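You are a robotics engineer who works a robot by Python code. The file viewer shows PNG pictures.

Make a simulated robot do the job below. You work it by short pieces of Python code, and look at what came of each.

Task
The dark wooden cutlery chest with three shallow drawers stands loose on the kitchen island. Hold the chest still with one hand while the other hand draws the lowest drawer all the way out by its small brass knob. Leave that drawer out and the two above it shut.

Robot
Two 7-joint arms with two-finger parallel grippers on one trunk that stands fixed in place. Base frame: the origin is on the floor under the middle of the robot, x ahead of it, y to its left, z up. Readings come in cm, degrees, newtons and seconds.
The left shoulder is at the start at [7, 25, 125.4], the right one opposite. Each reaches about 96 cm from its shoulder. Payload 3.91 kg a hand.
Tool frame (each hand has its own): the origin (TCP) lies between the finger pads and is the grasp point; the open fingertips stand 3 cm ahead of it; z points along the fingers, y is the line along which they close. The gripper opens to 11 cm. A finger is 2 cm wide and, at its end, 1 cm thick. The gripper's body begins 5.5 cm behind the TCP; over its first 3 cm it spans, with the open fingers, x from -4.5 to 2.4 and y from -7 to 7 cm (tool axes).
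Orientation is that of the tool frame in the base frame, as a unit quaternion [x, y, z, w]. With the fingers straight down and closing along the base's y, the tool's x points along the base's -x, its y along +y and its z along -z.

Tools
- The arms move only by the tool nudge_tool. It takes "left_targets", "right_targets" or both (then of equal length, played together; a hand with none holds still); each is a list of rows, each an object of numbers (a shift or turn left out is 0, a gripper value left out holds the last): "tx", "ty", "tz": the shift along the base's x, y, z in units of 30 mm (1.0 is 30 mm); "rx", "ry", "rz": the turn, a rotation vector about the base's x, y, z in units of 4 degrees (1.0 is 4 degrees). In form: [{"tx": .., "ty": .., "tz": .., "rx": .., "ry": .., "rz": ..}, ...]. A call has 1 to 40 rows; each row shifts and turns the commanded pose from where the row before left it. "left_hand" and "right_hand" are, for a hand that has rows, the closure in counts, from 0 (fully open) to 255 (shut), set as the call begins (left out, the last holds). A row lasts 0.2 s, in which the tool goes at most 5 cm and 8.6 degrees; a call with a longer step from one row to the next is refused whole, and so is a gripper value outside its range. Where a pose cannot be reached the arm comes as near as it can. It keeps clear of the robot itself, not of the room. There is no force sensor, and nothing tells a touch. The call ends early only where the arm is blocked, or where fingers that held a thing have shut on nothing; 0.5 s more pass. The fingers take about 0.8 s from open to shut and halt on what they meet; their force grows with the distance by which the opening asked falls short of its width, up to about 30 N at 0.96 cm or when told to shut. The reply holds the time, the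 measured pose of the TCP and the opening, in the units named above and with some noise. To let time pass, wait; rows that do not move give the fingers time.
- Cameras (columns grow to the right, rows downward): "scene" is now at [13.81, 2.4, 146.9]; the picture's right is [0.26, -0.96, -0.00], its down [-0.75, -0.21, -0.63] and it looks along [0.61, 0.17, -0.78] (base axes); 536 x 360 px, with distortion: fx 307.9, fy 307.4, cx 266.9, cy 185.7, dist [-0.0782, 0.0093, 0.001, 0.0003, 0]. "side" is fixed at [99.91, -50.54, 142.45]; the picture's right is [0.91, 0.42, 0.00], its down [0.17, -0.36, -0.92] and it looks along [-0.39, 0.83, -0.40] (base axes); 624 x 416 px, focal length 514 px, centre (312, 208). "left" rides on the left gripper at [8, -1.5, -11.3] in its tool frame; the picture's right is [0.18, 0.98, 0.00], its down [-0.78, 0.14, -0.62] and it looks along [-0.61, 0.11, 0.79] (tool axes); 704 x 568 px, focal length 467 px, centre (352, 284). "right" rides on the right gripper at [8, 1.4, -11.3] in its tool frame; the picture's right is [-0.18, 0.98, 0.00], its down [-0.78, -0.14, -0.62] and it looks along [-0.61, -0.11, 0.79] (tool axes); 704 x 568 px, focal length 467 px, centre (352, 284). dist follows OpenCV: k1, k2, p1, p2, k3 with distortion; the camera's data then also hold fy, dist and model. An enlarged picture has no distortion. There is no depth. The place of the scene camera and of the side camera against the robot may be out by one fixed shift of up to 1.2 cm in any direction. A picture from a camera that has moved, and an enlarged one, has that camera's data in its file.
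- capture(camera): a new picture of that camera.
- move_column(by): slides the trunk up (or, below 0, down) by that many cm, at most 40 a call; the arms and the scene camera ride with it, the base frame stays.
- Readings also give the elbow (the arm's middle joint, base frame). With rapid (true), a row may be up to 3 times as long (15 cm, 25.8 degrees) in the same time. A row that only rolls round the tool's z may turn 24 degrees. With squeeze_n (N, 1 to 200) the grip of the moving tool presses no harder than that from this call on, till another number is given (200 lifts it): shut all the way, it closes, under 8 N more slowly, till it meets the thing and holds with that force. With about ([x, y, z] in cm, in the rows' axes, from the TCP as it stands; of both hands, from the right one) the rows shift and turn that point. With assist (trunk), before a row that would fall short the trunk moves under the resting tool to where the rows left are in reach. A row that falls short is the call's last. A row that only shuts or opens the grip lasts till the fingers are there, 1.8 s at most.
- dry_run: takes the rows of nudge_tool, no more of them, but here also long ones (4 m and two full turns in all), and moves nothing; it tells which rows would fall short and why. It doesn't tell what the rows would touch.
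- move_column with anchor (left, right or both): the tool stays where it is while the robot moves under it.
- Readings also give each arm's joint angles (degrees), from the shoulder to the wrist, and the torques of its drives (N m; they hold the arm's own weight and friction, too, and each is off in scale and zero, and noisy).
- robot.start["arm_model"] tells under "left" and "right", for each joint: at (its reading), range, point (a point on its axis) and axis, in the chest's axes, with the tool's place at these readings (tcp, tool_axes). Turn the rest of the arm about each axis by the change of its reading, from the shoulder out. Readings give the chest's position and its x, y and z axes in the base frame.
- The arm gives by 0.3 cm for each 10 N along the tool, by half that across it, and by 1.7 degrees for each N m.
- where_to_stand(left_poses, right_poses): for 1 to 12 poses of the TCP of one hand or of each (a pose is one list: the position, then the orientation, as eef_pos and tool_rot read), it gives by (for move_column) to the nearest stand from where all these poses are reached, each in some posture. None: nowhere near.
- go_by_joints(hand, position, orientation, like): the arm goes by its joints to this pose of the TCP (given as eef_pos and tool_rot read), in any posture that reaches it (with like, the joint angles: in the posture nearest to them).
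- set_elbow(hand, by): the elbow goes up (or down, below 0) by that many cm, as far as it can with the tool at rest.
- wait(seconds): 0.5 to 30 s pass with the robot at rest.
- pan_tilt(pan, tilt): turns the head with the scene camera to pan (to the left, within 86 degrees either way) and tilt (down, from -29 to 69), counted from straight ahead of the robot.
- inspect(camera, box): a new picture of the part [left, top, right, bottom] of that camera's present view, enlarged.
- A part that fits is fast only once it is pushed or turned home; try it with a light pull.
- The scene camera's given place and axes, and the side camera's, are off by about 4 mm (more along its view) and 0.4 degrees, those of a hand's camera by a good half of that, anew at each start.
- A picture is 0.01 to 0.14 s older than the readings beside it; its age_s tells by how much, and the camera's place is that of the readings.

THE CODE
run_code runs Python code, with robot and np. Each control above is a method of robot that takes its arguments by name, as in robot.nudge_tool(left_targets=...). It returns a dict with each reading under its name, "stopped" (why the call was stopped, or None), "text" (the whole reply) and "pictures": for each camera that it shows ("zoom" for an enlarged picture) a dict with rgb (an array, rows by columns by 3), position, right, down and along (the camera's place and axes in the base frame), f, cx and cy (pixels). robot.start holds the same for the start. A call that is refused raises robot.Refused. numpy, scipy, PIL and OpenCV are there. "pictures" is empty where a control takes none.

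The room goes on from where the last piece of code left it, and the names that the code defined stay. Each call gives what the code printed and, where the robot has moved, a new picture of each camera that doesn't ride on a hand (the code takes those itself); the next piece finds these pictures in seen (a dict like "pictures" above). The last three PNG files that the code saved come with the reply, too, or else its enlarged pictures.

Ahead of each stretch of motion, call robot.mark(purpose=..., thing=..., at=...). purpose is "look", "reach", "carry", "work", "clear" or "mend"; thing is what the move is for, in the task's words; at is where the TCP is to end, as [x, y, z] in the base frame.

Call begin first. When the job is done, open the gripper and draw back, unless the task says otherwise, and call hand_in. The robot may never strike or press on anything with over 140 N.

Request:
begin()

```text
The code runs in /workdir/runs/start0.
time_s: 0.0
left_eef_pos: [55.72, 40.18, 120.46]
left_tool_rot: [0.0, 1.0, -0.001, -0.001]
left_grip_width: 11.0
left_joint angles: [85.7, 62.0, -62.4, 100.1, 92.2, -113.7, 38.1]
left_joint torques: [18.04, 0.36, 12.52, 1.23, 0.12, 0.29, 0.07]
left_elbow: [27.69, 59.68, 125.05]
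right_eef_pos: [67.97, -12.65, 116.65]
right_tool_rot: [-0.001, 1.0, -0.001, -0.001]
right_grip_width: 10.97
right_joint angles: [91.7, 24.8, -76.4, 77.5, -91.8, 104.2, -127.3]
right_joint torques: [19.19, -0.52, 8.8, 0.55, -0.02, -0.23, -0.07]
right_elbow: [44.12, -40.19, 127.16]
trunk travel left (down, up): [-68.9, 25.1]
chest position: [0.55, 0.15, 125.36]
chest axes: [[1.0, 0.0, -0.0042], [0.0, 1.0, -0.001], [0.0042, 0.001, 1.0]]
head pan, tilt: [15.3, 50.6]
at 0 s; pictures: scene, side
```

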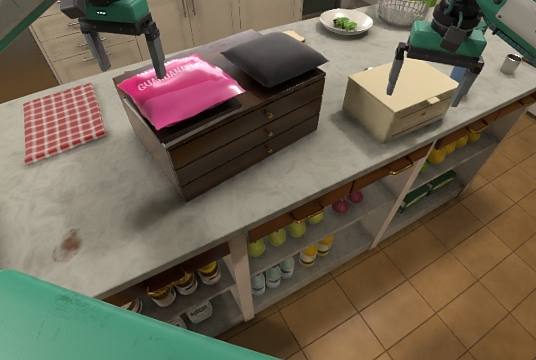

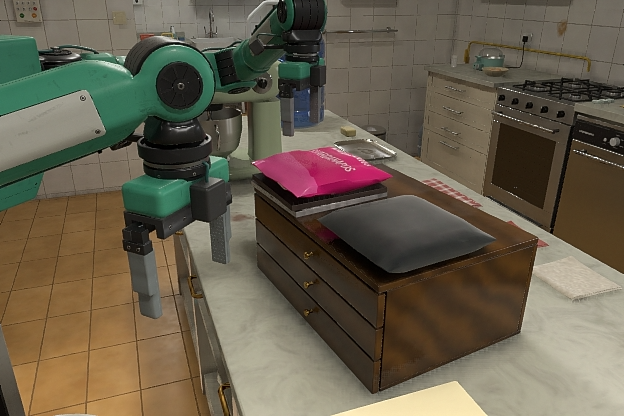

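```python
from PIL import Image
import json
s=robot.start
print({k:v for k,v in s.items() if k not in('pictures','text')})
for k,p in s['pictures'].items():
    print(k,{a:b for a,b in p.items() if a!='rgb'})
z1=robot.inspect(camera='scene',box=[100,10,360,210])
z2=robot.inspect(camera='side',box=[230,130,560,400])
for z in (z1,z2):
    print({a:(b if a!='rgb' else b.shape) for a,b in z['pictures']['zoom'].items()})
```

```text
{'stopped': None, 'time_s': 0.0, 'left_eef_pos': [55.72, 40.18, 120.46], 'left_tool_rot': [0.0, 1.0, -0.001, -0.001], 'left_grip_width': 11.0, 'left_joint angles': [85.7, 62.0, -62.4, 100.1, 92.2, -113.7, 38.1], 'left_joint torques': [18.04, 0.36, 12.52, 1.23, 0.12, 0.29, 0.07], 'left_elbow': [27.69, 59.68, 125.05], 'right_eef_pos': [67.97, -12.65, 116.65], 'right_tool_rot': [-0.001, 1.0, -0.001, -0.001], 'right_grip_width': 10.97, 'right_joint angles': [91.7, 24.8, -76.4, 77.5, -91.8, 104.2, -127.3], 'right_joint torques': [19.19, -0.52, 8.8, 0.55, -0.02, -0.23, -0.07], 'right_elbow': [44.12, -40.19, 127.16], 'trunk travel left (down, up)': [-68.9, 25.1], 'chest position': [0.55, 0.15, 125.36], 'chest axes': [[1.0, 0.0, -0.0042], [0.0, 1.0, -0.001], [0.0042, 0.001, 1.0]], 'head pan, tilt': [15.3, 50.6], 'arm_model': {'left': {'at': [85.73, 61.98, -62.4, 100.07, 92.15, -113.66, 38.11], 'range': [[-66.0, 170.0], [-23.0, 147.0], [-147.0, 147.0], [2.0, 144.0], [-164.0, 164.0], [-115.0, 115.0], [-172.0, 172.0]], 'point': [[6.47, 17.31, 0.08], [6.47, 24.87, 0.09], [12.09, 35.47, -0.3], [26.84, 59.35, -0.38], [36.55, 54.26, 4.5], [54.63, 40.05, 14.72], [54.67, 40.05, 9.22]], 'axis': [[0.0, -1.0, -0.001], [0.0702, -0.001, 0.9975], [-0.4687, -0.8828, 0.0321], [0.3457, -0.2167, -0.913], [-0.7184, 0.5648, -0.4061], [-0.6162, -0.7876, -0.0052], [-0.0073, -0.0009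, 1.0]], 'slides': [False, False, False, False, False, False, False], 'tcp': [54.77, 40.06, -4.28], 'tool_axes': [[-1.0, -0.0012, -0.0073], [-0.0012, 1.0, 0.0009], [0.0073, 0.0009, -1.0]]}, 'right': {'at': [91.69, 24.84, -76.44, 77.54, -91.76, 104.15, -127.33], 'range': [[-66.0, 170.0], [-23.0, 147.0], [-147.0, 147.0], [2.0, 144.0], [-164.0, 164.0], [-115.0, 115.0], [-172.0, 172.0]], 'point': [[6.47, -17.57, 0.04], [6.47, -25.13, 0.04], [17.35, -30.17, 0.4], [43.55, -40.17, 1.74], [52.09, -32.25, 4.65], [66.85, -12.86, 10.93], [66.89, -12.86, 5.43]], 'axis': [[0.0, -1.0, -0.001], [0.0337, 0.001, -0.9994], [0.907, -0.4202, 0.0302], [-0.1312, -0.2138, 0.968], [0.5865, 0.7705, 0.2497], [-0.7948, 0.6068, -0.0054], [0.0075, 0.0009, -1.0]], 'slides': [False, False, False, False, False, False, False], 'tcp': [66.99, -12.85, -8.07], 'tool_axes': [[-1.0, 0.0005, -0.0075], [0.0005, 1.0, 0.0009], [0.0075, 0.0009, -1.0]]}}}
scene {'position': array([ 13.81,   2.4 , 146.9 ]), 'right': array([ 2.647e-01, -9.643e-01, -1.000e-04]), 'down': array([-0.7474, -0.2051, -0.6319]), 'along': array([ 0.6093,  0.1673, -0.7751]), 'f': 307.9, 'cx': 266.9, 'cy': 185.7, 'fy': 307.4, 'dist': array([-0.0782,  0.0093,  0.001 ,  0.0003,  0.    ]), 'model': 'radial', 'age_s': 0.023}
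right {'position': array([ 60.03, -11.02, 128.15]), 'right': array([ 0.1784,  0.984 , -0.0014]), 'down': array([ 0.7763, -0.1399,  0.6147]), 'along': array([ 0.6046, -0.1108, -0.7888]), 'f': 467.0, 'cx': 352.0, 'cy': 284.0, 'age_s': 0.045}
left {'position': array([ 47.79,  38.76, 131.78]), 'right': array([-1.791e-01,  9.839e-01, -6.000e-04]), 'down': array([0.7768, 0.1418, 0.6136]), 'along': array([ 0.6038,  0.1094, -0.7897]), 'f': 467.0, 'cx': 352.0, 'cy': 284.0, 'age_s': 0.032}
side {'position': array([ 99.91, -50.54, 142.45]), 'right': array([0.9072, 0.4206, 0.    ]), 'down': array([ 0.1665, -0.3591, -0.9183]), 'along': array([-0.3863,  0.8331, -0.3958]), 'f': 514.4, 'cx': 312.0, 'cy': 208.0, 'age_s': 0.031}
{'position': array([ 13.81,   2.4 , 146.9 ]), 'right': array([ 2.647e-01, -9.643e-01, -1.000e-04]), 'down': array([-0.7474, -0.2051, -0.6319]), 'along': array([ 0.6093,  0.1673, -0.7751]), 'f': 522.7, 'cx': 335.5, 'cy': 315.1, 'age_s': 0.023, 'rgb': (357, 536, 3)}
{'position': array([ 99.91, -50.54, 142.45]), 'right': array([0.9072, 0.4206, 0.    ]), 'down': array([ 0.1665, -0.3591, -0.9183]), 'along': array([-0.3863,  0.8331, -0.3958]), 'f': 792.6, 'cx': 184.1, 'cy': 120.2, 'age_s': 0.031, 'rgb': (416, 624, 3)}
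at 0 s; pictures: 002_zoom.png, 003_zoom.png
```

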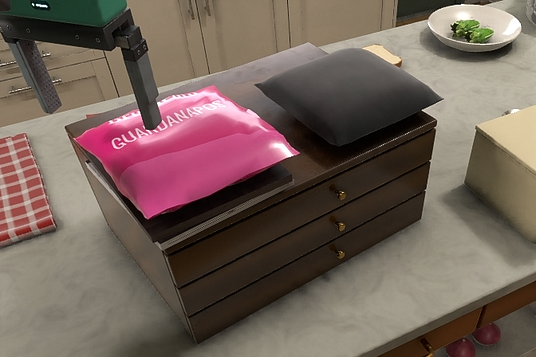

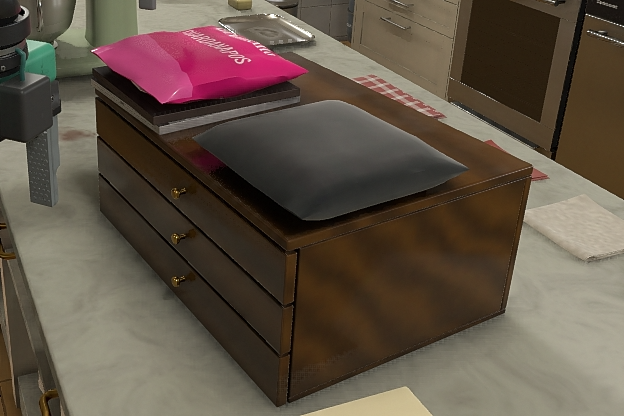

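```python
Z1=z1['pictures']['zoom'];Z2=z2['pictures']['zoom']
def save(p,name,k=1):
    im=Image.fromarray(p['rgb'])
    if k!=1: im=im.resize((int(im.width*k),int(im.height*k)),Image.LANCZOS)
    im.save(name)
A=robot.inspect(camera='scene',box=[230,90,320,180])['pictures']['zoom']
B=robot.inspect(camera='side',box=[260,230,410,330])['pictures']['zoom']
save(A,'A.png',2);save(B,'B.png',2)
r=robot.capture(camera='right')['pictures']['right']
l=robot.capture(camera='left')['pictures']['left']
Image.fromarray(np.hstack([l['rgb'],r['rgb']])).save('lr.png')
for z in (A,B): print({a:(b if a!='rgb' else b.shape) for a,b in z.items()})
```

```text
{'position': array([ 13.81,   2.4 , 146.9 ]), 'right': array([ 2.647e-01, -9.643e-01, -1.000e-04]), 'down': array([-0.7474, -0.2051, -0.6319]), 'along': array([ 0.6093,  0.1673, -0.7751]), 'f': 1206.5, 'cx': 235.8, 'cy': 379.6, 'age_s': 0.023, 'rgb': (357, 536, 3)}
{'position': array([ 99.91, -50.54, 142.45]), 'right': array([0.9072, 0.4206, 0.    ]), 'down': array([ 0.1665, -0.3591, -0.9183]), 'along': array([-0.3863,  0.8331, -0.3958]), 'f': 2140.0, 'cx': 216.3, 'cy': -91.5, 'age_s': 0.031, 'rgb': (416, 624, 3)}
at 0 s; pictures: A.png, B.png, lr.png
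```

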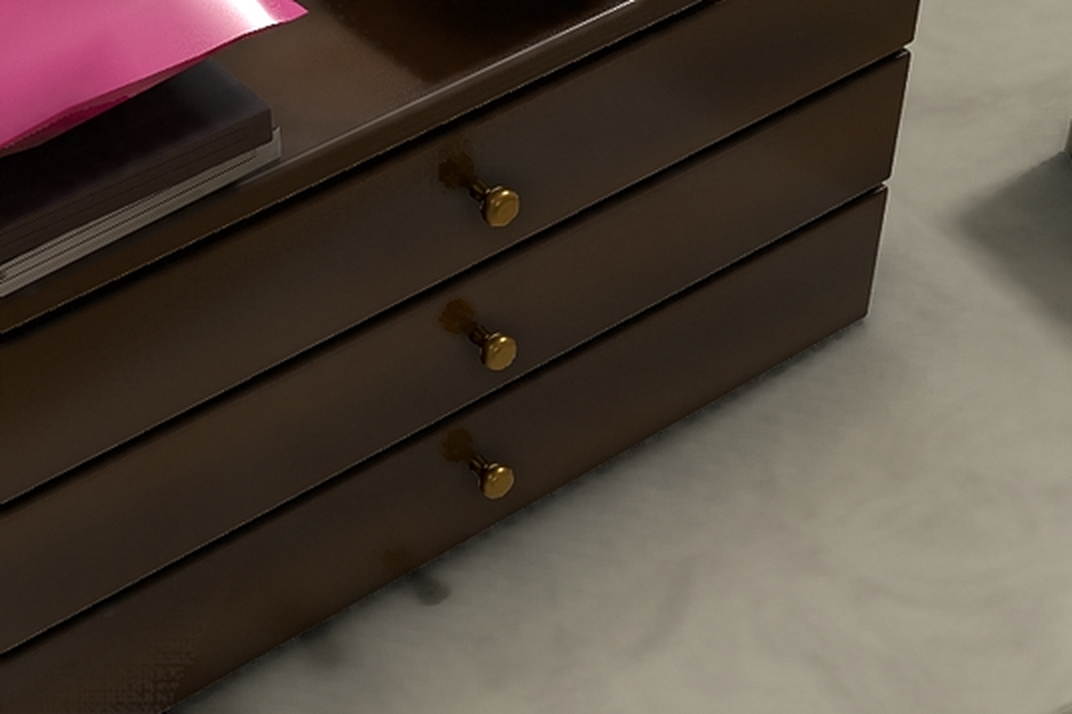

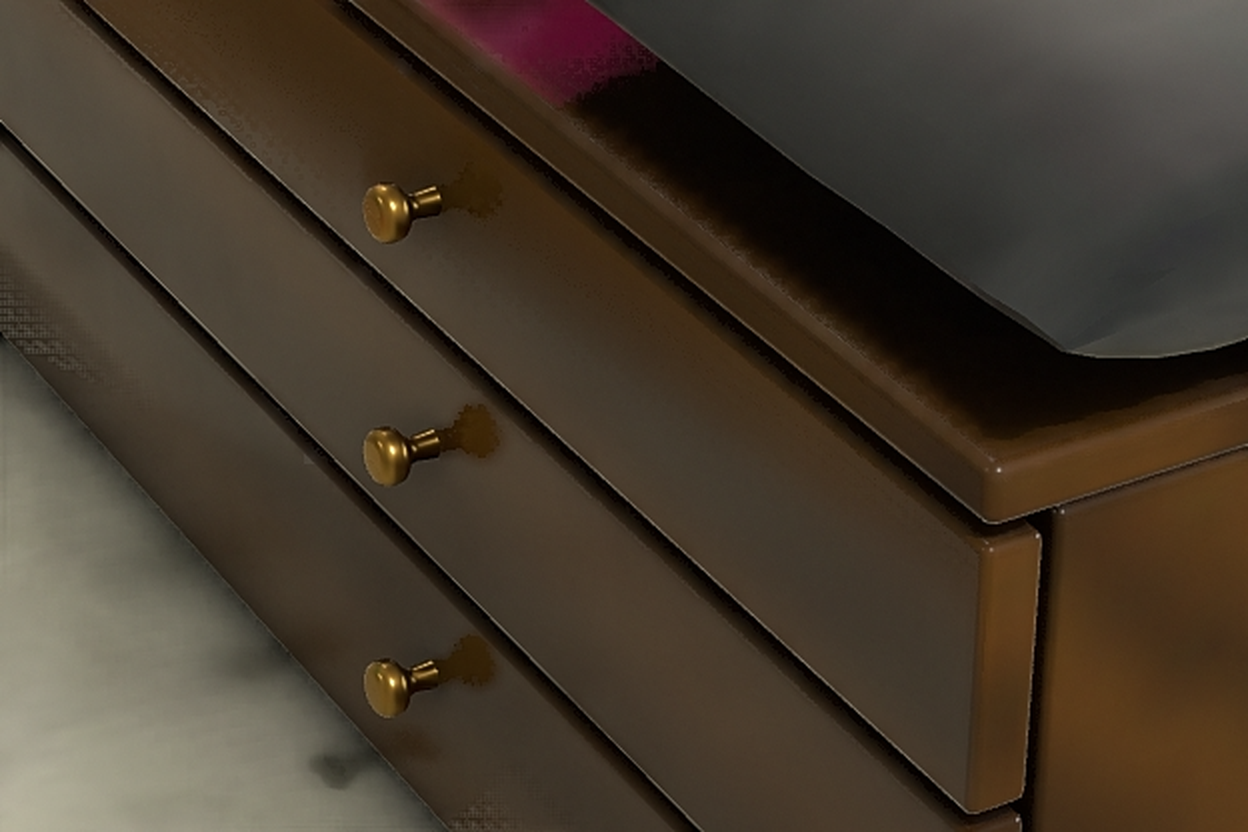

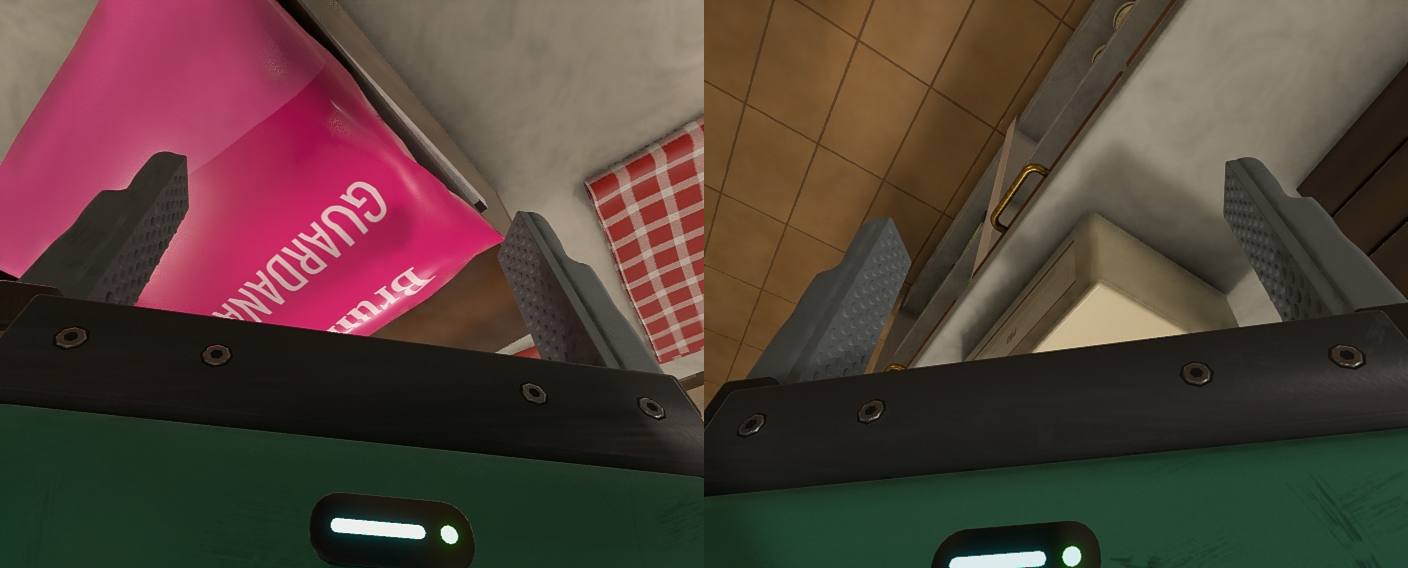

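```python
import cv2
np.set_printoptions(precision=2,suppress=True)
def ray(p,u,v):
    if 'dist' in p:
        K=np.array([[p['f'],0,p['cx']],[0,p.get('fy',p['f']),p['cy']],[0,0,1]])
        x,y=cv2.undistortPoints(np.array([[[u,v]]],float),K,np.array(p['dist']))[0,0]
    else:
        x=(u-p['cx'])/p['f'];y=(v-p['cy'])/p['f']
    d=p['along']+x*p['right']+y*p['down']
    return np.array(p['position'],float),d/np.linalg.norm(d)
def tri(*rs):
    M=np.zeros((3,3));b=np.zeros(3)
    for o,d in rs:
        P=np.eye(3)-np.outer(d,d);M+=P;b+=P@o
    X=np.linalg.solve(M,b)
    return X,[round(float(np.linalg.norm(np.cross(X-o,d))),2) for o,d in rs]
def proj(p,X):
    d=np.array(X)-p['position']
    x=d@p['right']/(d@p['along']);y=d@p['down']/(d@p['along'])
    if 'dist' in p:
        k1,k2,p1,p2,k3=p['dist'];r2=x*x+y*y;c=1+k1*r2+k2*r2*r2
        x,y=x*c+2*p1*x*y+p2*(r2+2*x*x),y*c+p1*(r2+2*y*y)+2*p2*x*y
    return np.array([p['cx']+p['f']*x,p['cy']+p.get('fy',p['f'])*y])
def onz(r,z):
    o,d=r;return o+d*(z-o[2])/d[2]
for n,a,b in [('k1',(502,207),(383,213)),('k2',(499,352),(383,457)),('k3',(497,481),(384,689))]:
    print(n,tri(ray(A,a[0]/2,a[1]/2),ray(B,b[0]/2,b[1]/2)))
for n,a,b in [('top front right',(436,119),(288,240)),('bottom front right',(421,220),(280,406)),('top front left',(163,253),(95,89)),('bottom front left',(196,343),(100,210)),('top back right',(309,42),(532,166))]:
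    print(n,tri(ray(Z1,*a),ray(Z2,*b)))
```

```text
k1 (array([ 68.24,  16.19, 102.62]), [0.49, 0.49])
k2 (array([68.25, 16.2 , 97.09]), [0.53, 0.53])
k3 (array([68.27, 16.19, 91.56]), [0.55, 0.55])
top front right (array([ 83.63,   6.48, 106.47]), [0.52, 0.52])
bottom front right (array([83.79,  6.35, 88.02]), [0.31, 0.31])
top front left (array([ 49.23,  31.87, 105.81]), [0.42, 0.42])
bottom front left (array([49.47, 31.76, 88.18]), [0.7, 0.7])
top back right (array([101.86,  31.05, 106.47]), [0.71, 0.71])
at 0 s; pictures: none, as the robot has not moved
```

```python
C=robot.inspect(camera='scene',box=[105,20,335,150])['pictures']['zoom']
D=robot.inspect(camera='side',box=[240,130,450,260])['pictures']['zoom']
E=robot.inspect(camera='scene',box=[175,25,295,115])['pictures']['zoom']
save(C,'C.png',2);save(D,'D.png',2);save(E,'E.png',2)
```

```text
at 0 s; pictures: C.png, D.png, E.png
```

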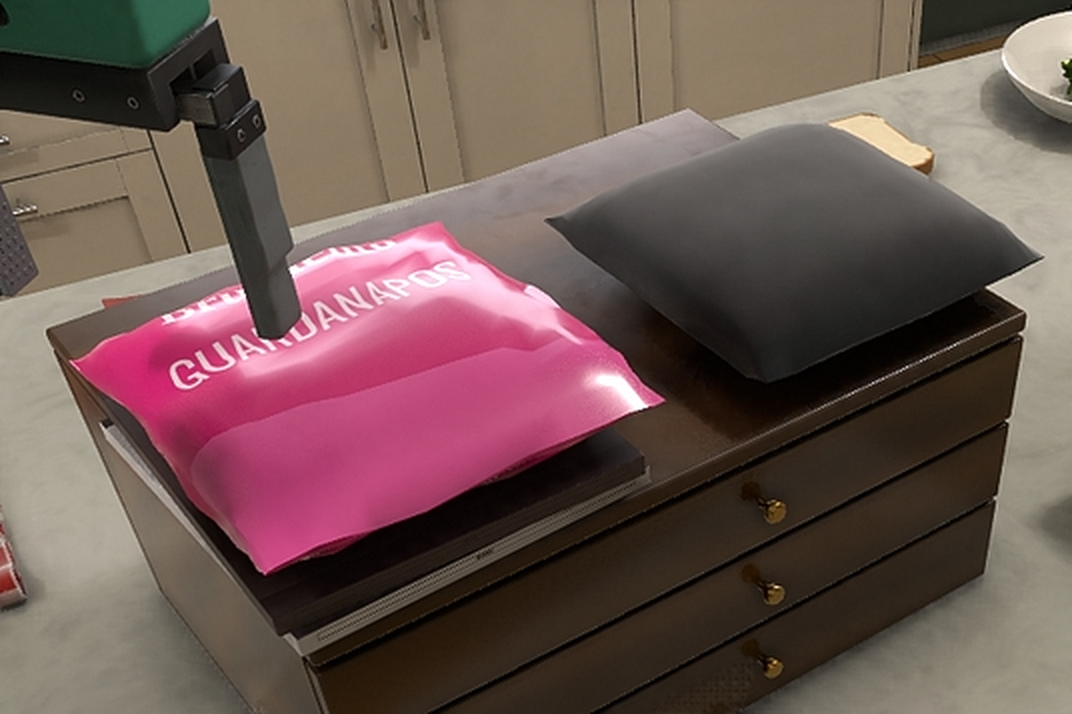

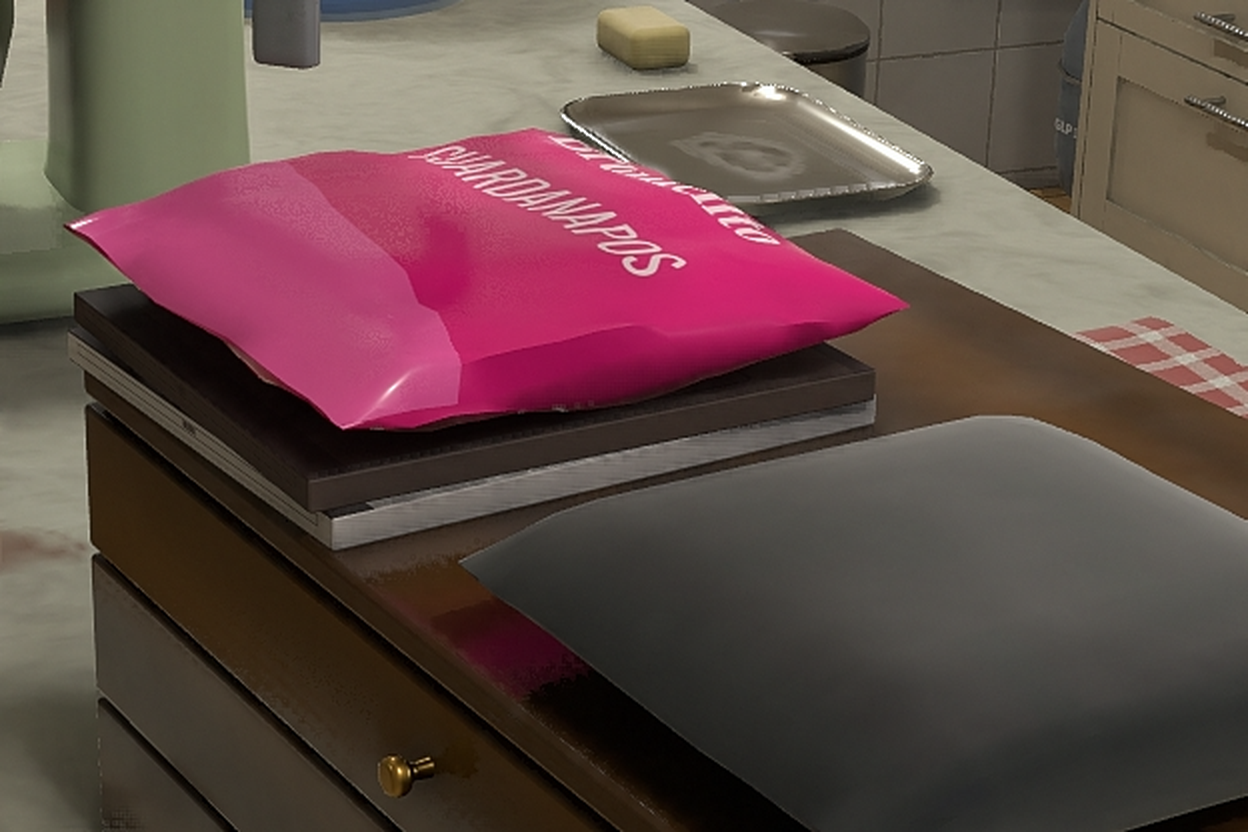

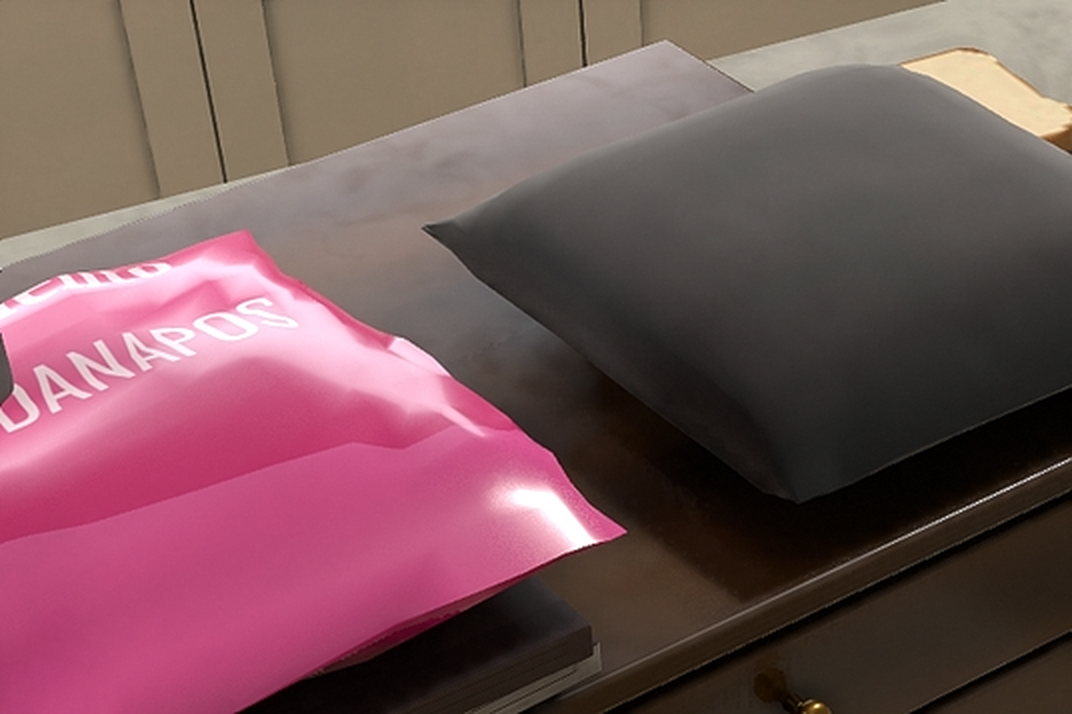

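```python
from scipy.spatial.transform import Rotation as R
from PIL import ImageDraw
def tipcorners(st,h):
    P=np.array(st[h+'_eef_pos']);M=R.from_quat(st[h+'_tool_rot']).as_matrix();w=st[h+'_grip_width']/2
    return [P+M@np.array([x,sg*(w+t),3]) for sg in(-1,1) for x,t in((-1,0),(1,0),(1,1),(-1,1))]
def draw(p,pts,name,k=2,lines=()):
    im=Image.fromarray(p['rgb']);im=im.resize((im.width*k,im.height*k),Image.LANCZOS);d=ImageDraw.Draw(im)
    for X in pts:
        u,v=proj(p,X)*k;d.ellipse([u-2,v-2,u+2,v+2],fill=(255,0,0))
    for a,b in lines:
        d.line([tuple(proj(p,a)*k),tuple(proj(p,b)*k)],fill=(0,255,255))
    im.save(name)
F=robot.inspect(camera='scene',box=[375,45,485,118])['pictures']['zoom']
G=robot.inspect(camera='side',box=[100,220,260,327])['pictures']['zoom']
H=robot.inspect(camera='scene',box=[80,25,180,92])['pictures']['zoom']
draw(F,tipcorners(s,'right'),'F.png');draw(G,tipcorners(s,'right'),'G.png');draw(H,tipcorners(s,'left'),'H.png')
```

```text
at 0 s; pictures: F.png, G.png, H.png
```

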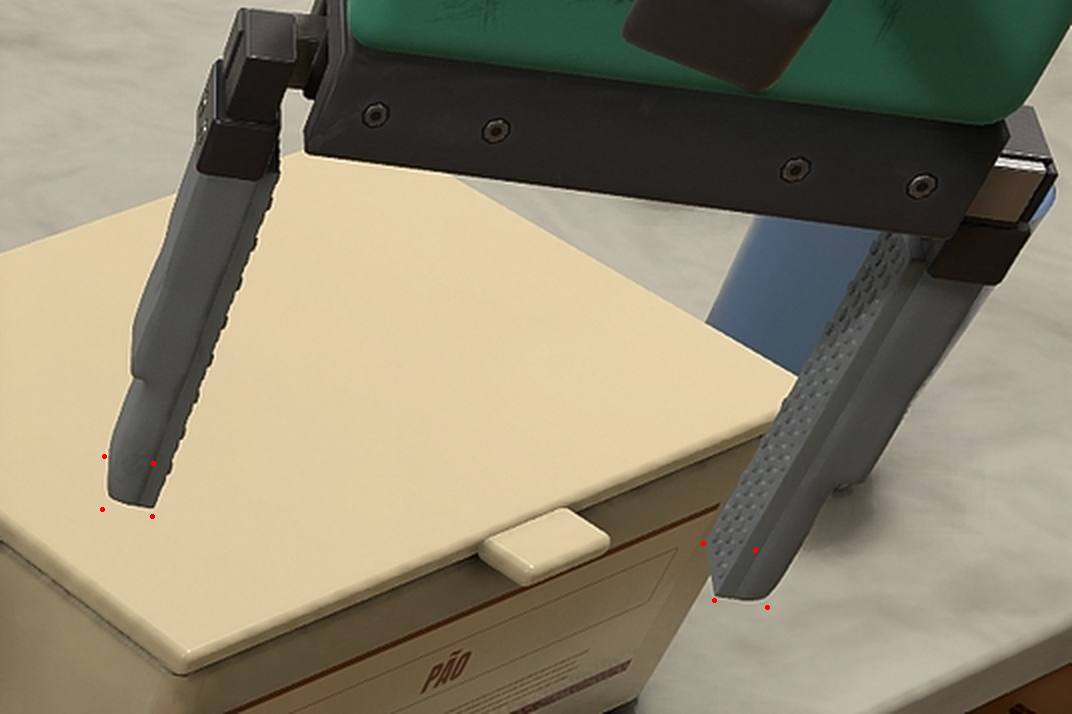

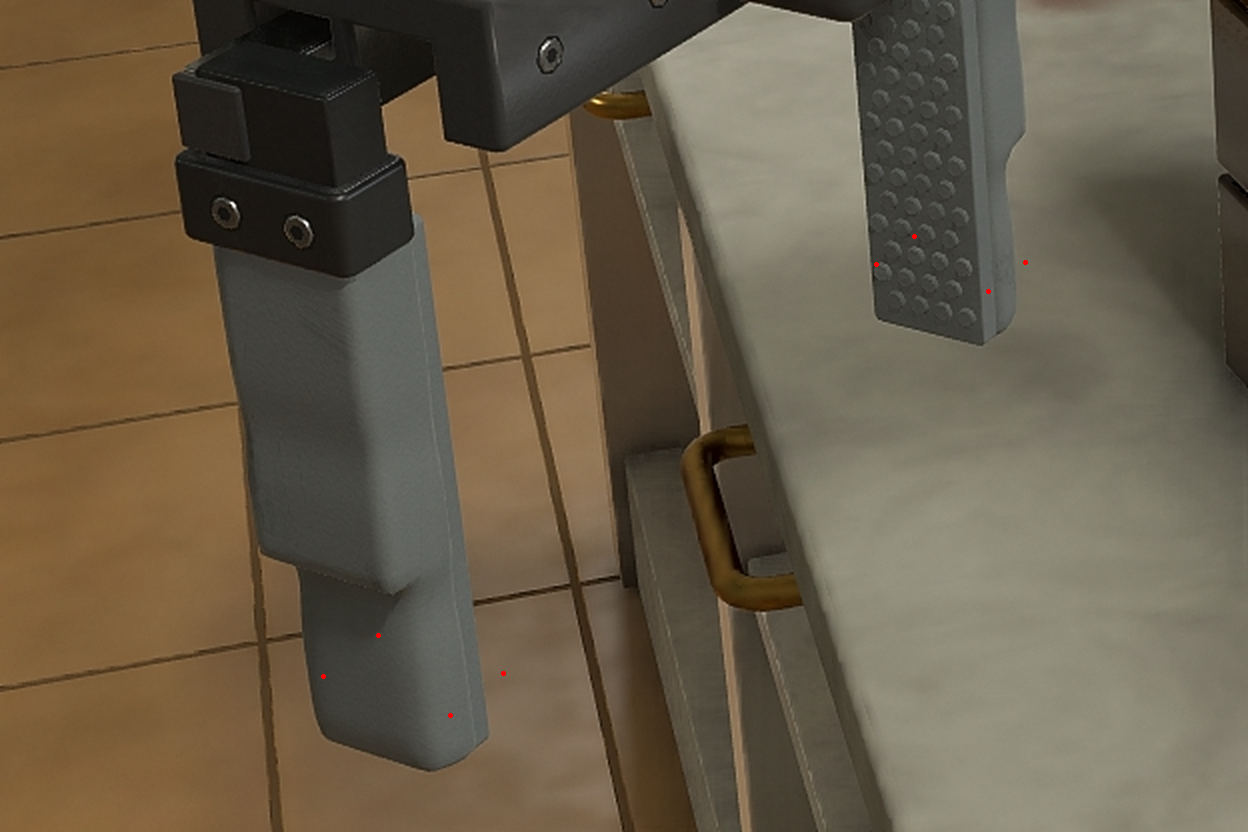

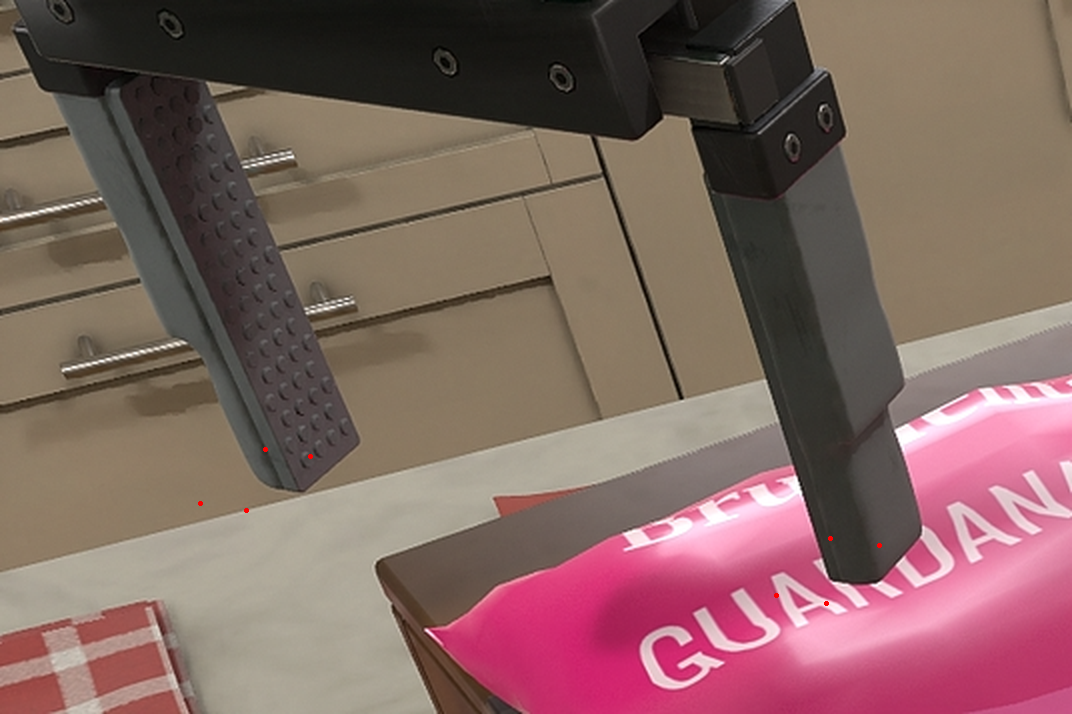

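```python
I=robot.inspect(camera='side',box=[255,75,360,145])['pictures']['zoom']
J=robot.inspect(camera='side',box=[350,220,560,400])['pictures']['zoom']
K=robot.inspect(camera='scene',box=[105,70,275,210])['pictures']['zoom']
draw(I,tipcorners(s,'left'),'I.png');draw(J,[],'J.png');draw(K,[],'K.png')
for h in('left','right'):
    for i,X in enumerate(tipcorners(s,h)):
        print(h,i,X,proj(H if h=='left' else F,X)*2,proj(I if h=='left' else G,X)*2)
```

```text
left 0 [ 56.71  34.67 117.47] [830.04 538.2 ] [467.69 650.04]
left 1 [ 54.71  34.67 117.47] [776.17 595.79] [356.52 636.4 ]
left 2 [ 54.71  33.67 117.48] [826.12 603.82] [327.4  650.73]
left 3 [ 56.71  33.67 117.47] [879.03 545.87] [439.3  664.59]
left 4 [ 56.71  45.67 117.45] [310.56 456.83] [750.73 504.91]
left 5 [ 54.71  45.67 117.45] [246.97 510.66] [647.02 493.48]
left 6 [ 54.71  46.67 117.45] [200.63 503.21] [670.99 481.69]
left 7 [ 56.71  46.67 117.45] [265.04 449.7 ] [774.07 492.95]
right 0 [ 68.97 -18.14 113.66] [703.21 543.34] [503.27 673.63]
right 1 [ 66.97 -18.14 113.66] [714.44 600.01] [378.36 635.87]
right 2 [ 66.98 -19.14 113.66] [767.58 607.86] [323.92 676.43]
right 3 [ 68.98 -19.14 113.66] [755.16 550.84] [450.09 715.46]
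right 4 [ 68.95  -7.17 113.64] [153.21 463.84] [988.68 291.85]
right 5 [ 66.95  -7.17 113.64] [152.18 516.95] [876.56 264.69]
right 6 [ 66.95  -6.17 113.64] [102.74 509.65] [914.55 236.38]
right 7 [ 68.95  -6.17 113.64] [104.81 456.84] [1025.6   262.81]
at 0 s; pictures: I.png, J.png, K.png
```

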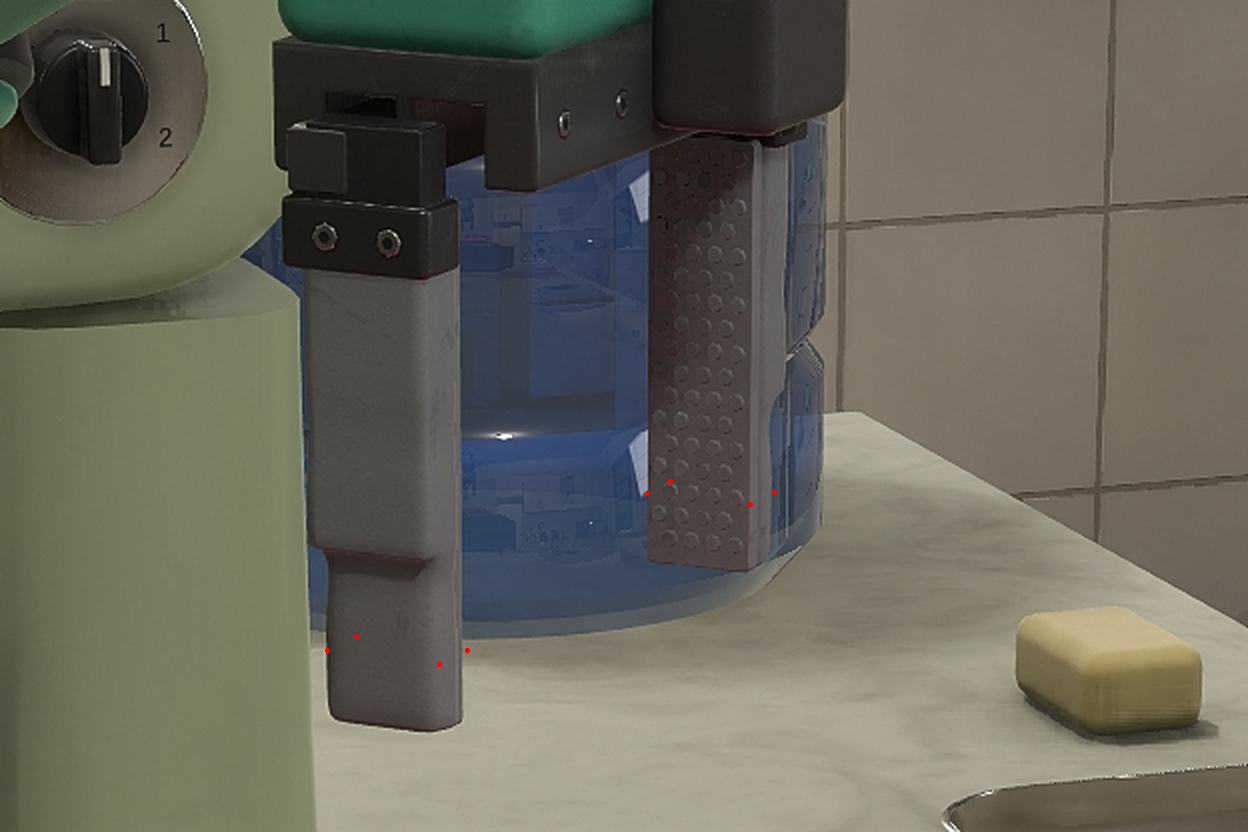

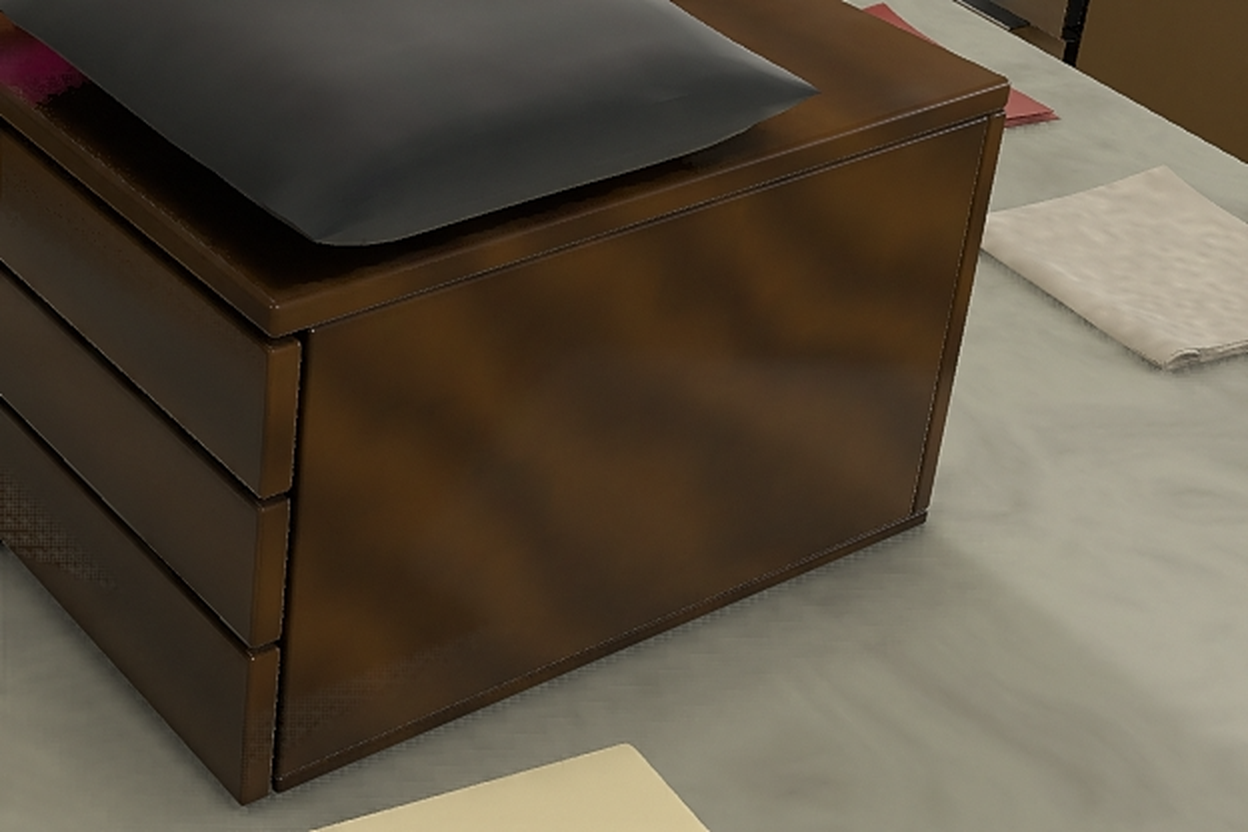

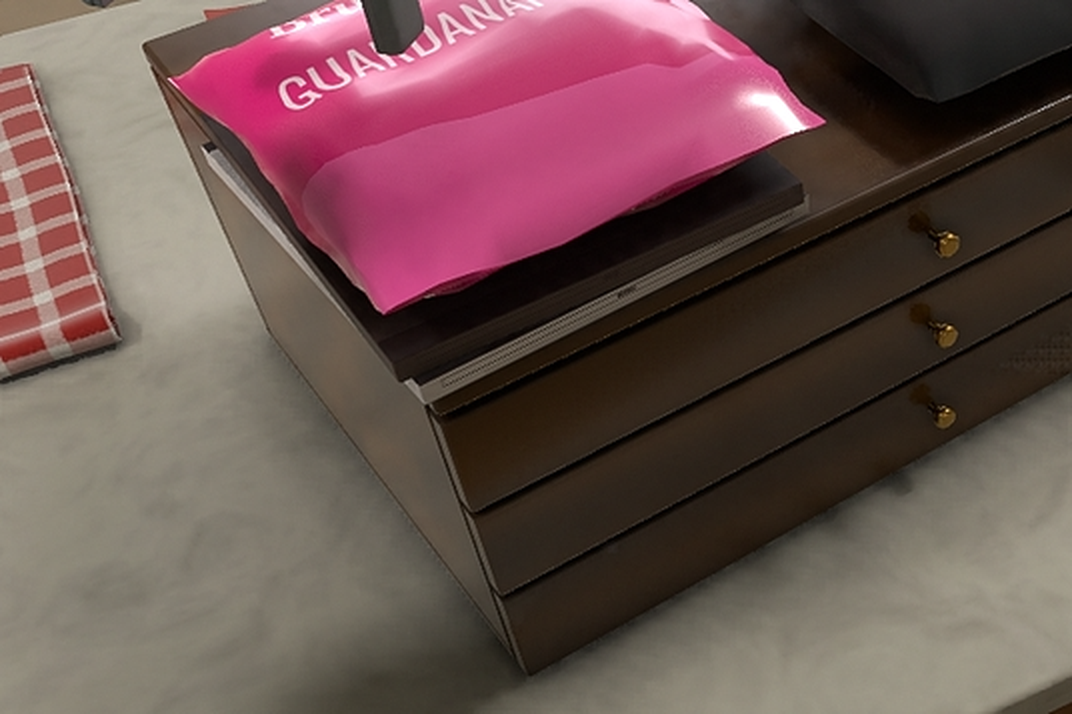

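```python
from scipy.optimize import least_squares
TL=tipcorners(s,'left');TR=tipcorners(s,'right')
known=[(H,0,TL[1],(830,580)),(H,0,TL[4],(361,441)),(H,0,TL[5],(301,493)),(F,0,TR[1],(716,596)),(F,0,TR[0],(705,540)),(F,0,TR[5],(155,508)),
       (I,1,TL[4],(751,571)),(I,1,TL[5],(647,560)),(I,1,TL[0],(463,720)),(G,1,TR[4],(984,346)),(G,1,TR[5],(875,319)),(G,1,TR[0],(489,738))]
pairs={'k1':(A,(501,205),B,(386,213)),'k2':(A,(498,351),B,(386,456)),'k3':(A,(496,480),B,(387,688)),
'TFR':(C,(1026,313),J,(273,304)),'TBR':(E,(667,40),J,(1009,79)),'TBL':(H,(375,562),D,(840,228)),
'BFR':(A,(867,317),J,(243,805)),'d3R':(A,(887,187),J,(250,655)),'d2R':(A,(909,52),J,(259,505)),
'pinkFL':(C,(264,575),D,(64,225)),'pinkFR':(E,(627,534),D,(342,429)),'pinkBR':(E,(246,230),D,(909,307)),
'blackFL':(E,(799,503),D,(459,562)),'blackFR':(C,(1044,258),J,(318,242)),'d3L':(K,(503,597),D,(98,703)),'d2L':(K,(475,515),D,(93,558)),'bookFR':(A,(270,110),D,(309,481))}
def corr(p,x):
    q=dict(p);Rm=R.from_rotvec(np.radians(x[3:6]))
    q['position']=p['position']+x[:3]
    for a in('right','down','along'): q[a]=Rm.apply(p[a])
    return q
def res(x):
    xs=(x[:6],x[6:]);o=[]
    for p,i,X,uv in known:
        O,d=ray(corr(p,xs[i]),uv[0]/2,uv[1]/2);o+=list(np.cross(X-O,d)/0.12)
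    for n,(p,a,q,b) in pairs.items():
        O1,d1=ray(corr(p,xs[0]),a[0]/2,a[1]/2);O2,d2=ray(corr(q,xs[1]),b[0]/2,b[1]/2)
        nn=np.cross(d1,d2);o.append((O1-O2)@nn/np.linalg.norm(nn)/0.12)
    for xx in xs: o+=list(xx[:3]/0.7)+list(xx[3:]/0.35)
    return np.array(o)
sol=least_squares(res,np.zeros(12),loss='soft_l1');XS=sol.x[:6];XD=sol.x[6:];print(XS,XD,sol.cost)
PT={}
for n,(p,a,q,b) in pairs.items():
    PT[n],e=tri(ray(corr(p,XS),a[0]/2,a[1]/2),ray(corr(q,XD),b[0]/2,b[1]/2));print(n,PT[n],e)
for a,b in(('d3L','d3R'),('d2L','d2R'),('TBL','TBR'),('TFR','TBR')):
    d=PT[b]-PT[a];print(a,b,np.linalg.norm(d),np.degrees(np.arctan2(d[1],d[0])))
```

```text
[-0.78  0.    0.62 -0.16  0.29  0.38] [-0.26  0.24  0.39  0.48 -0.15 -0.01] 6.9252522565490695
k1 [ 67.79  16.87 102.93] [0.02, 0.02]
k2 [67.77 16.9  97.36] [0.0, 0.0]
k3 [67.78 16.92 91.8 ] [0.01, 0.01]
TFR [ 83.17   6.98 106.76] [0.02, 0.02]
TBR [101.6   32.02 106.77] [0.04, 0.04]
TBL [ 67.29  57.4  106.75] [0.03, 0.03]
BFR [83.24  6.92 88.3 ] [0.05, 0.05]
d3R [83.17  6.95 94.22] [0.0, 0.0]
d2R [83.14  6.96 99.77] [0.0, 0.0]
pinkFL [ 48.1   32.6  111.38] [0.04, 0.04]
pinkFR [ 64.08  21.14 111.  ] [0.01, 0.01]
pinkBR [ 75.7   37.35 111.3 ] [0.03, 0.03]
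blackFL [ 69.25  17.75 109.29] [0.01, 0.01]
blackFR [ 84.45   6.6  109.3 ] [0.01, 0.01]
d3L [48.94 32.33 94.06] [0.09, 0.09]
d2L [48.95 32.33 99.63] [0.06, 0.06]
bookFR [ 62.66  21.84 108.89] [0.02, 0.02]
d3L d3R 42.61829930993271 -36.5628346762237
d2L d2R 42.574891176258404 -36.57151527186028
TBL TBR 42.679851785019736 -36.49323049545897
TFR TBR 31.092647597634986 53.656150813806406
at 0 s; pictures: none, as the robot has not moved
```

```python
yaw=np.radians(53.5);V=np.array([np.cos(yaw),np.sin(yaw),0]);U=np.array([np.sin(yaw),-np.cos(yaw),0]);Zu=np.array([0,0,1.])
O0=np.array([48.93,32.35,0])
def cc(X): d=np.array(X)-O0;return np.array([d@U,d@V,d[2]])
def wc(u,v,z): return O0+u*U+v*V+z*Zu
for n in PT: print(n,cc(PT[n]))
print('blackBL',cc(onz(ray(corr(E,XS),422/2,226/2),109.3)),'blackBR',cc(onz(ray(corr(J,XD),820/2,93/2),109.3)))
print('bookBR',cc(onz(ray(corr(D,XD),876/2,424/2),106.76)))
S0=corr(s['pictures']['scene'],XS)
for uv in[(100,294),(243,226),(420,146)]: print('edge',cc(onz(ray(S0,*uv),88.1)))
for uv in[(343,110),(383,142)]: print('box',cc(onz(ray(S0,*uv),88.1)))
# knob length: face centre / stem foot in side picture, on the plane u=const
def onplane(r,P,n): o,d=r;return o+d*((P-o)@n)/(d@n)
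for uv in[(377,692),(397,686),(434,674),(386,660),(388,718)]: print(cc(onplane(ray(corr(B,XD),uv[0]/2,uv[1]/2),PT['k3'],U)))
# arm model
AM=s['arm_model']
def fk(h,q,chest=None,full=False):
    m=AM[h];Rm=np.eye(3);t=np.zeros(3);pts=[]
    for i in range(7):
        p=np.array(m['point'][i]);a=np.array(m['axis'][i]);pts.append(Rm@p+t)
        Ri=R.from_rotvec(a/np.linalg.norm(a)*np.radians(q[i]-m['at'][i])).as_matrix()
        t=Rm@(p-Ri@p)+t;Rm=Rm@Ri
    P=Rm@np.array(m['tcp'])+t;M=Rm@np.array(m['tool_axes']).T
    st=chest or s;Cm=np.array(st['chest axes']).T;c=np.array(st['chest position'])
    if full: return Cm@P+c,Cm@M,[Cm@p+c for p in pts]
    return Cm@P+c,Cm@M
print(fk('left',s['left_joint angles']))
def frame(z,xhint):
    z=z/np.linalg.norm(z);x=xhint-z*(xhint@z);x/=np.linalg.norm(x);return R.from_matrix(np.array([x,np.cross(z,x),z]).T)
def iks(h,P,Rt,n=30,chest=None):
    rg=np.array(AM[h]['range']);out=[];rs=np.random.RandomState(0)
    for k in range(n):
        def f(q):
            p,M=fk(h,q,chest);return np.r_[p-P,30*(R.from_matrix(M)*Rt.inv()).as_rotvec()]
        so=least_squares(f,rs.uniform(rg[:,0],rg[:,1]),bounds=(rg[:,0],rg[:,1]),max_nfev=60)
        if so.cost<0.01: out.append(np.r_[so.x,fk(h,so.x,chest,True)[2][3]])
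    return np.array(sorted(out,key=lambda a:a[-1]))
t=np.radians(25);zR=V*np.cos(t)-Zu*np.sin(t)
for nm,xh in(('cam up',Zu),('cam down',-Zu)):
    print(nm);print(iks('right',PT['k3']-2.2*zR,frame(zR,xh),20).round(0))
```

```text
k1 [ 24.37  -1.23 102.93]
k2 [24.33 -1.21 97.36]
k3 [24.33 -1.19 91.8 ]
TFR [ 42.62  -0.03 106.76]
TBR [ 42.53  31.06 106.77]
TBL [ -0.15  31.06 106.75]
BFR [42.71 -0.03 88.3 ]
d3R [42.63 -0.05 94.22]
d2R [42.6  -0.06 99.77]
pinkFL [ -0.82  -0.29 111.38]
pinkFR [ 18.85   0.   111.  ]
pinkBR [ 18.55  19.94 111.3 ]
blackFL [ 25.01   0.35 109.29]
blackFR [ 43.87   0.43 109.3 ]
d3L [ 0.02 -0.01 94.06]
d2L [ 0.03 -0.01 99.63]
bookFR [ 17.29  -0.28 108.89]
blackBL [ 24.92  20.33 109.3 ] blackBR [ 43.76  20.1  109.3 ]
bookBR [ 16.95  20.19 106.76]
edge [-24.68  -9.18  88.1 ]
edge [  6.97 -13.54  88.1 ]
edge [ 61.56 -22.71  88.1 ]
box [55.89  1.91 88.1 ]
box [ 54.24 -15.17  88.1 ]
[24.33 -1.41 91.78]
[24.33 -0.94 91.77]
[24.33 -0.07 91.79]
[24.33 -1.2  92.49]
[24.33 -1.15 91.05]
(array([ 55.27,  40.21, 120.78]), array([[-1., -0.,  0.],
       [-0.,  1., -0.],
       [-0., -0., -1.]]))
cam up
[[  29.   -5.  -36.   81. -147.   45.  -21.   28.  -20.   92.]
 [  21.  -23.  -13.   81.   25.  -56.  135.   22.   -9.   92.]
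 [  31.   -3.  -39.   81. -146.   44.  -18.   29.  -22.   92.]
 [  33.   -1.  -42.   81. -145.   42.  -14.   30.  -23.   93.]
 [  35.    2.  -47.   81.   35.  -40.  171.   31.  -25.   93.]
 [  42.    7.  -59.   81. -145.   34.    4.   35.  -28.   97.]
 [  52.   11.  -73.   81.   32.  -28. -158.   38.  -31.  101.]
 [  55.   12.  -78.   81.   30.  -26. -151.   40.  -32.  103.]
 [  57.   12.  -80.   81. -151.   25.   32.   40.  -32.  104.]
 [  68.   13.  -97.   81.   14.  -21. -118.   44.  -32.  110.]
 [  73.   12. -104.   81.    6.  -19. -102.   45.  -31.  114.]
 [  83.    8. -119.   81.  -14.  -20.  -68.   46.  -29.  120.]]
cam down
[[  29.   -6.  -34.   81. -147.   46.  158.   27.  -20.   91.]
 [  21.  -22.  -14.   81.   26.  -55.  -44.   22.   -9.   92.]
 [  21.  -23.  -13.   81.   25.  -56.  -45.   22.   -9.   92.]
 [  39.    5.  -54.   81.   36.  -36.   -1.   33.  -27.   95.]
 [  40.    6.  -55.   81.   35.  -36.   -0.   34.  -27.   95.]
 [  48.   10.  -67.   81. -146.   30. -165.   37.  -30.   99.]
 [  48.   10.  -68.   81.   33.  -30.   16.   37.  -30.  100.]
 [  52.   11.  -73.   81. -148.   28. -158.   39.  -31.  101.]
 [  86.    6. -124.   81.  -19.  -21.  121.   47.  -28.  122.]]
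at 0 s; pictures: none, as the robot has not moved
```

```python
def rows_from(poses,P0,R0):
    out=[]
    for P,Rr in poses:
        d=(P-P0)/3;rv=np.degrees((Rr*R0.inv()).as_rotvec())/4
        out.append(dict(tx=float(d[0]),ty=float(d[1]),tz=float(d[2]),rx=float(rv[0]),ry=float(rv[1]),rz=float(rv[2])));P0,R0=P,Rr
    return out
def ease(n,a=0.25):
    tt=(np.arange(n)+.5)/n;w=np.minimum(1,np.minimum(tt,1-tt)/a);return np.cumsum(w)/w.sum()
def bez(Ps,t):
    Ps=[np.array(p,float) for p in Ps]
    while len(Ps)>1: Ps=[a*(1-t)+b*t for a,b in zip(Ps,Ps[1:])]
    return Ps[0]
def path(Ps,R0,R1,n):
    rv=(R1*R0.inv()).as_rotvec()
    return [(bez(Ps,t),R.from_rotvec(rv*t)*R0) for t in ease(n)]
def pose(st,h): return np.array(st[h+'_eef_pos']),R.from_quat(st[h+'_tool_rot'])
t=np.radians(20);zR=V*np.cos(t)-Zu*np.sin(t);RR=frame(zR,Zu)
GR=PT['k3']-2.3*zR;preR=GR-5*V
tl=np.radians(12);hd=np.array([np.cos(np.radians(20)),np.sin(np.radians(20)),0]);zL=hd*np.sin(tl)-Zu*np.cos(tl);RL=frame(zL,-hd)
spot=wc(22.8,24.3,106.76);preL=spot-3*zL+2.2*Zu
PL0,RL0=pose(s,'left');PR0,RR0=pose(s,'right')
n=24
pl=path([PL0,PL0+[12,0,1],preL+[-2,0,11],preL],RL0,RL,n)
pr=path([PR0,PR0+[-5,2,-7],preR-9*V+3*Zu,preR],RR0,RR,n)
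for (P,Q),(P2,Q2) in list(zip(pl,pr))[::2]+[(pl[-1],pr[-1])]:
    print(cc(P+Q.apply([0,0,3])),cc(P+Q.apply([8,-1.5,-11.3])),'|',cc(P2+Q2.apply([0,0,3])),cc(P2+Q2.apply([-4.5,0,-5.5])),cc(P2+Q2.apply([0,0,-19])))
rl=rows_from(pl,PL0,RL0);rr=rows_from(pr,PR0,RR0)
print(robot.dry_run(left_targets=rl,right_targets=rr)['text'])
ex=[(GR-k*V,RR) for k in(0,5,10,15,20,25,30,35)]
d=robot.dry_run(left_targets=rows_from(pl+[(preL-3*Zu,RL)]*8,PL0,RL0),right_targets=rows_from(pr+ex,PR0,RR0));print(d)
```

```text
[  0.94  10.43 117.47] [ -4.6    4.48 131.78] | [ 41.98 -24.87 113.55] [ 45.67 -22.22 122.03] [ 42.12 -24.87 135.55]
[  2.03  11.23 117.59] [ -3.51   5.13 131.83] | [ 41.22 -24.89 112.74] [ 45.49 -22.72 121.09] [ 42.41 -25.48 134.7 ]
[  4.21  12.77 117.81] [ -1.31   6.37 131.92] | [ 39.57 -24.66 111.01] [ 44.86 -23.56 118.96] [ 42.71 -26.63 132.69]
[  7.33  14.87 118.05] [  1.84   8.03 131.97] | [ 36.98 -23.76 108.29] [ 43.38 -24.38 115.44] [ 42.48 -28.11 129.15]
[ 10.48  16.88 118.14] [  5.04   9.59 131.85] | [ 34.17 -22.2  105.31] [ 41.21 -24.72 111.36] [ 41.41 -29.38 124.8 ]
[ 13.45  18.7  117.93] [  8.08  10.97 131.43] | [ 31.42 -20.1  102.3 ] [ 38.52 -24.51 107.06] [ 39.57 -30.28 120.02]
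[ 16.15  20.3  117.34] [ 10.88  12.13 130.61] | [ 28.9  -17.59  99.41] [ 35.49 -23.74 102.77] [ 37.05 -30.72 115.07]
[ 18.52  21.68 116.26] [ 13.35  13.08 129.3 ] | [ 26.79 -14.77  96.76] [ 32.32 -22.39  98.72] [ 34.03 -30.6  110.22]
[ 20.47  22.82 114.57] [ 15.44  13.8  127.37] | [ 25.22 -11.75  94.49] [ 29.23 -20.47  95.14] [ 30.71 -29.83 105.75]
[ 21.87  23.67 112.29] [ 16.99  14.25 124.86] | [24.38 -8.77 92.77] [ 26.58 -18.12  92.34] [ 27.51 -28.45 102.09]
[ 22.54  24.11 110.27] [ 17.77  14.42 122.68] | [24.23 -6.69 91.91] [ 25.05 -16.21  90.87] [ 25.42 -27.1  100.03]
[ 22.78  24.28 109.11] [ 18.06  14.46 121.45] | [24.31 -5.66 91.59] [ 24.4  -15.19  90.3 ] [ 24.45 -26.31  99.18]
[ 22.8   24.3  108.96] [ 18.09  14.47 121.28] | [24.33 -5.53 91.56] [ 24.33 -15.05  90.23] [ 24.33 -26.2   99.08]
every row is in reach
{'stopped': None, 'text': 'every row is in reach', 'every row is in reach': '', 'pictures': {}}
at 0 s; pictures: scene, side
```

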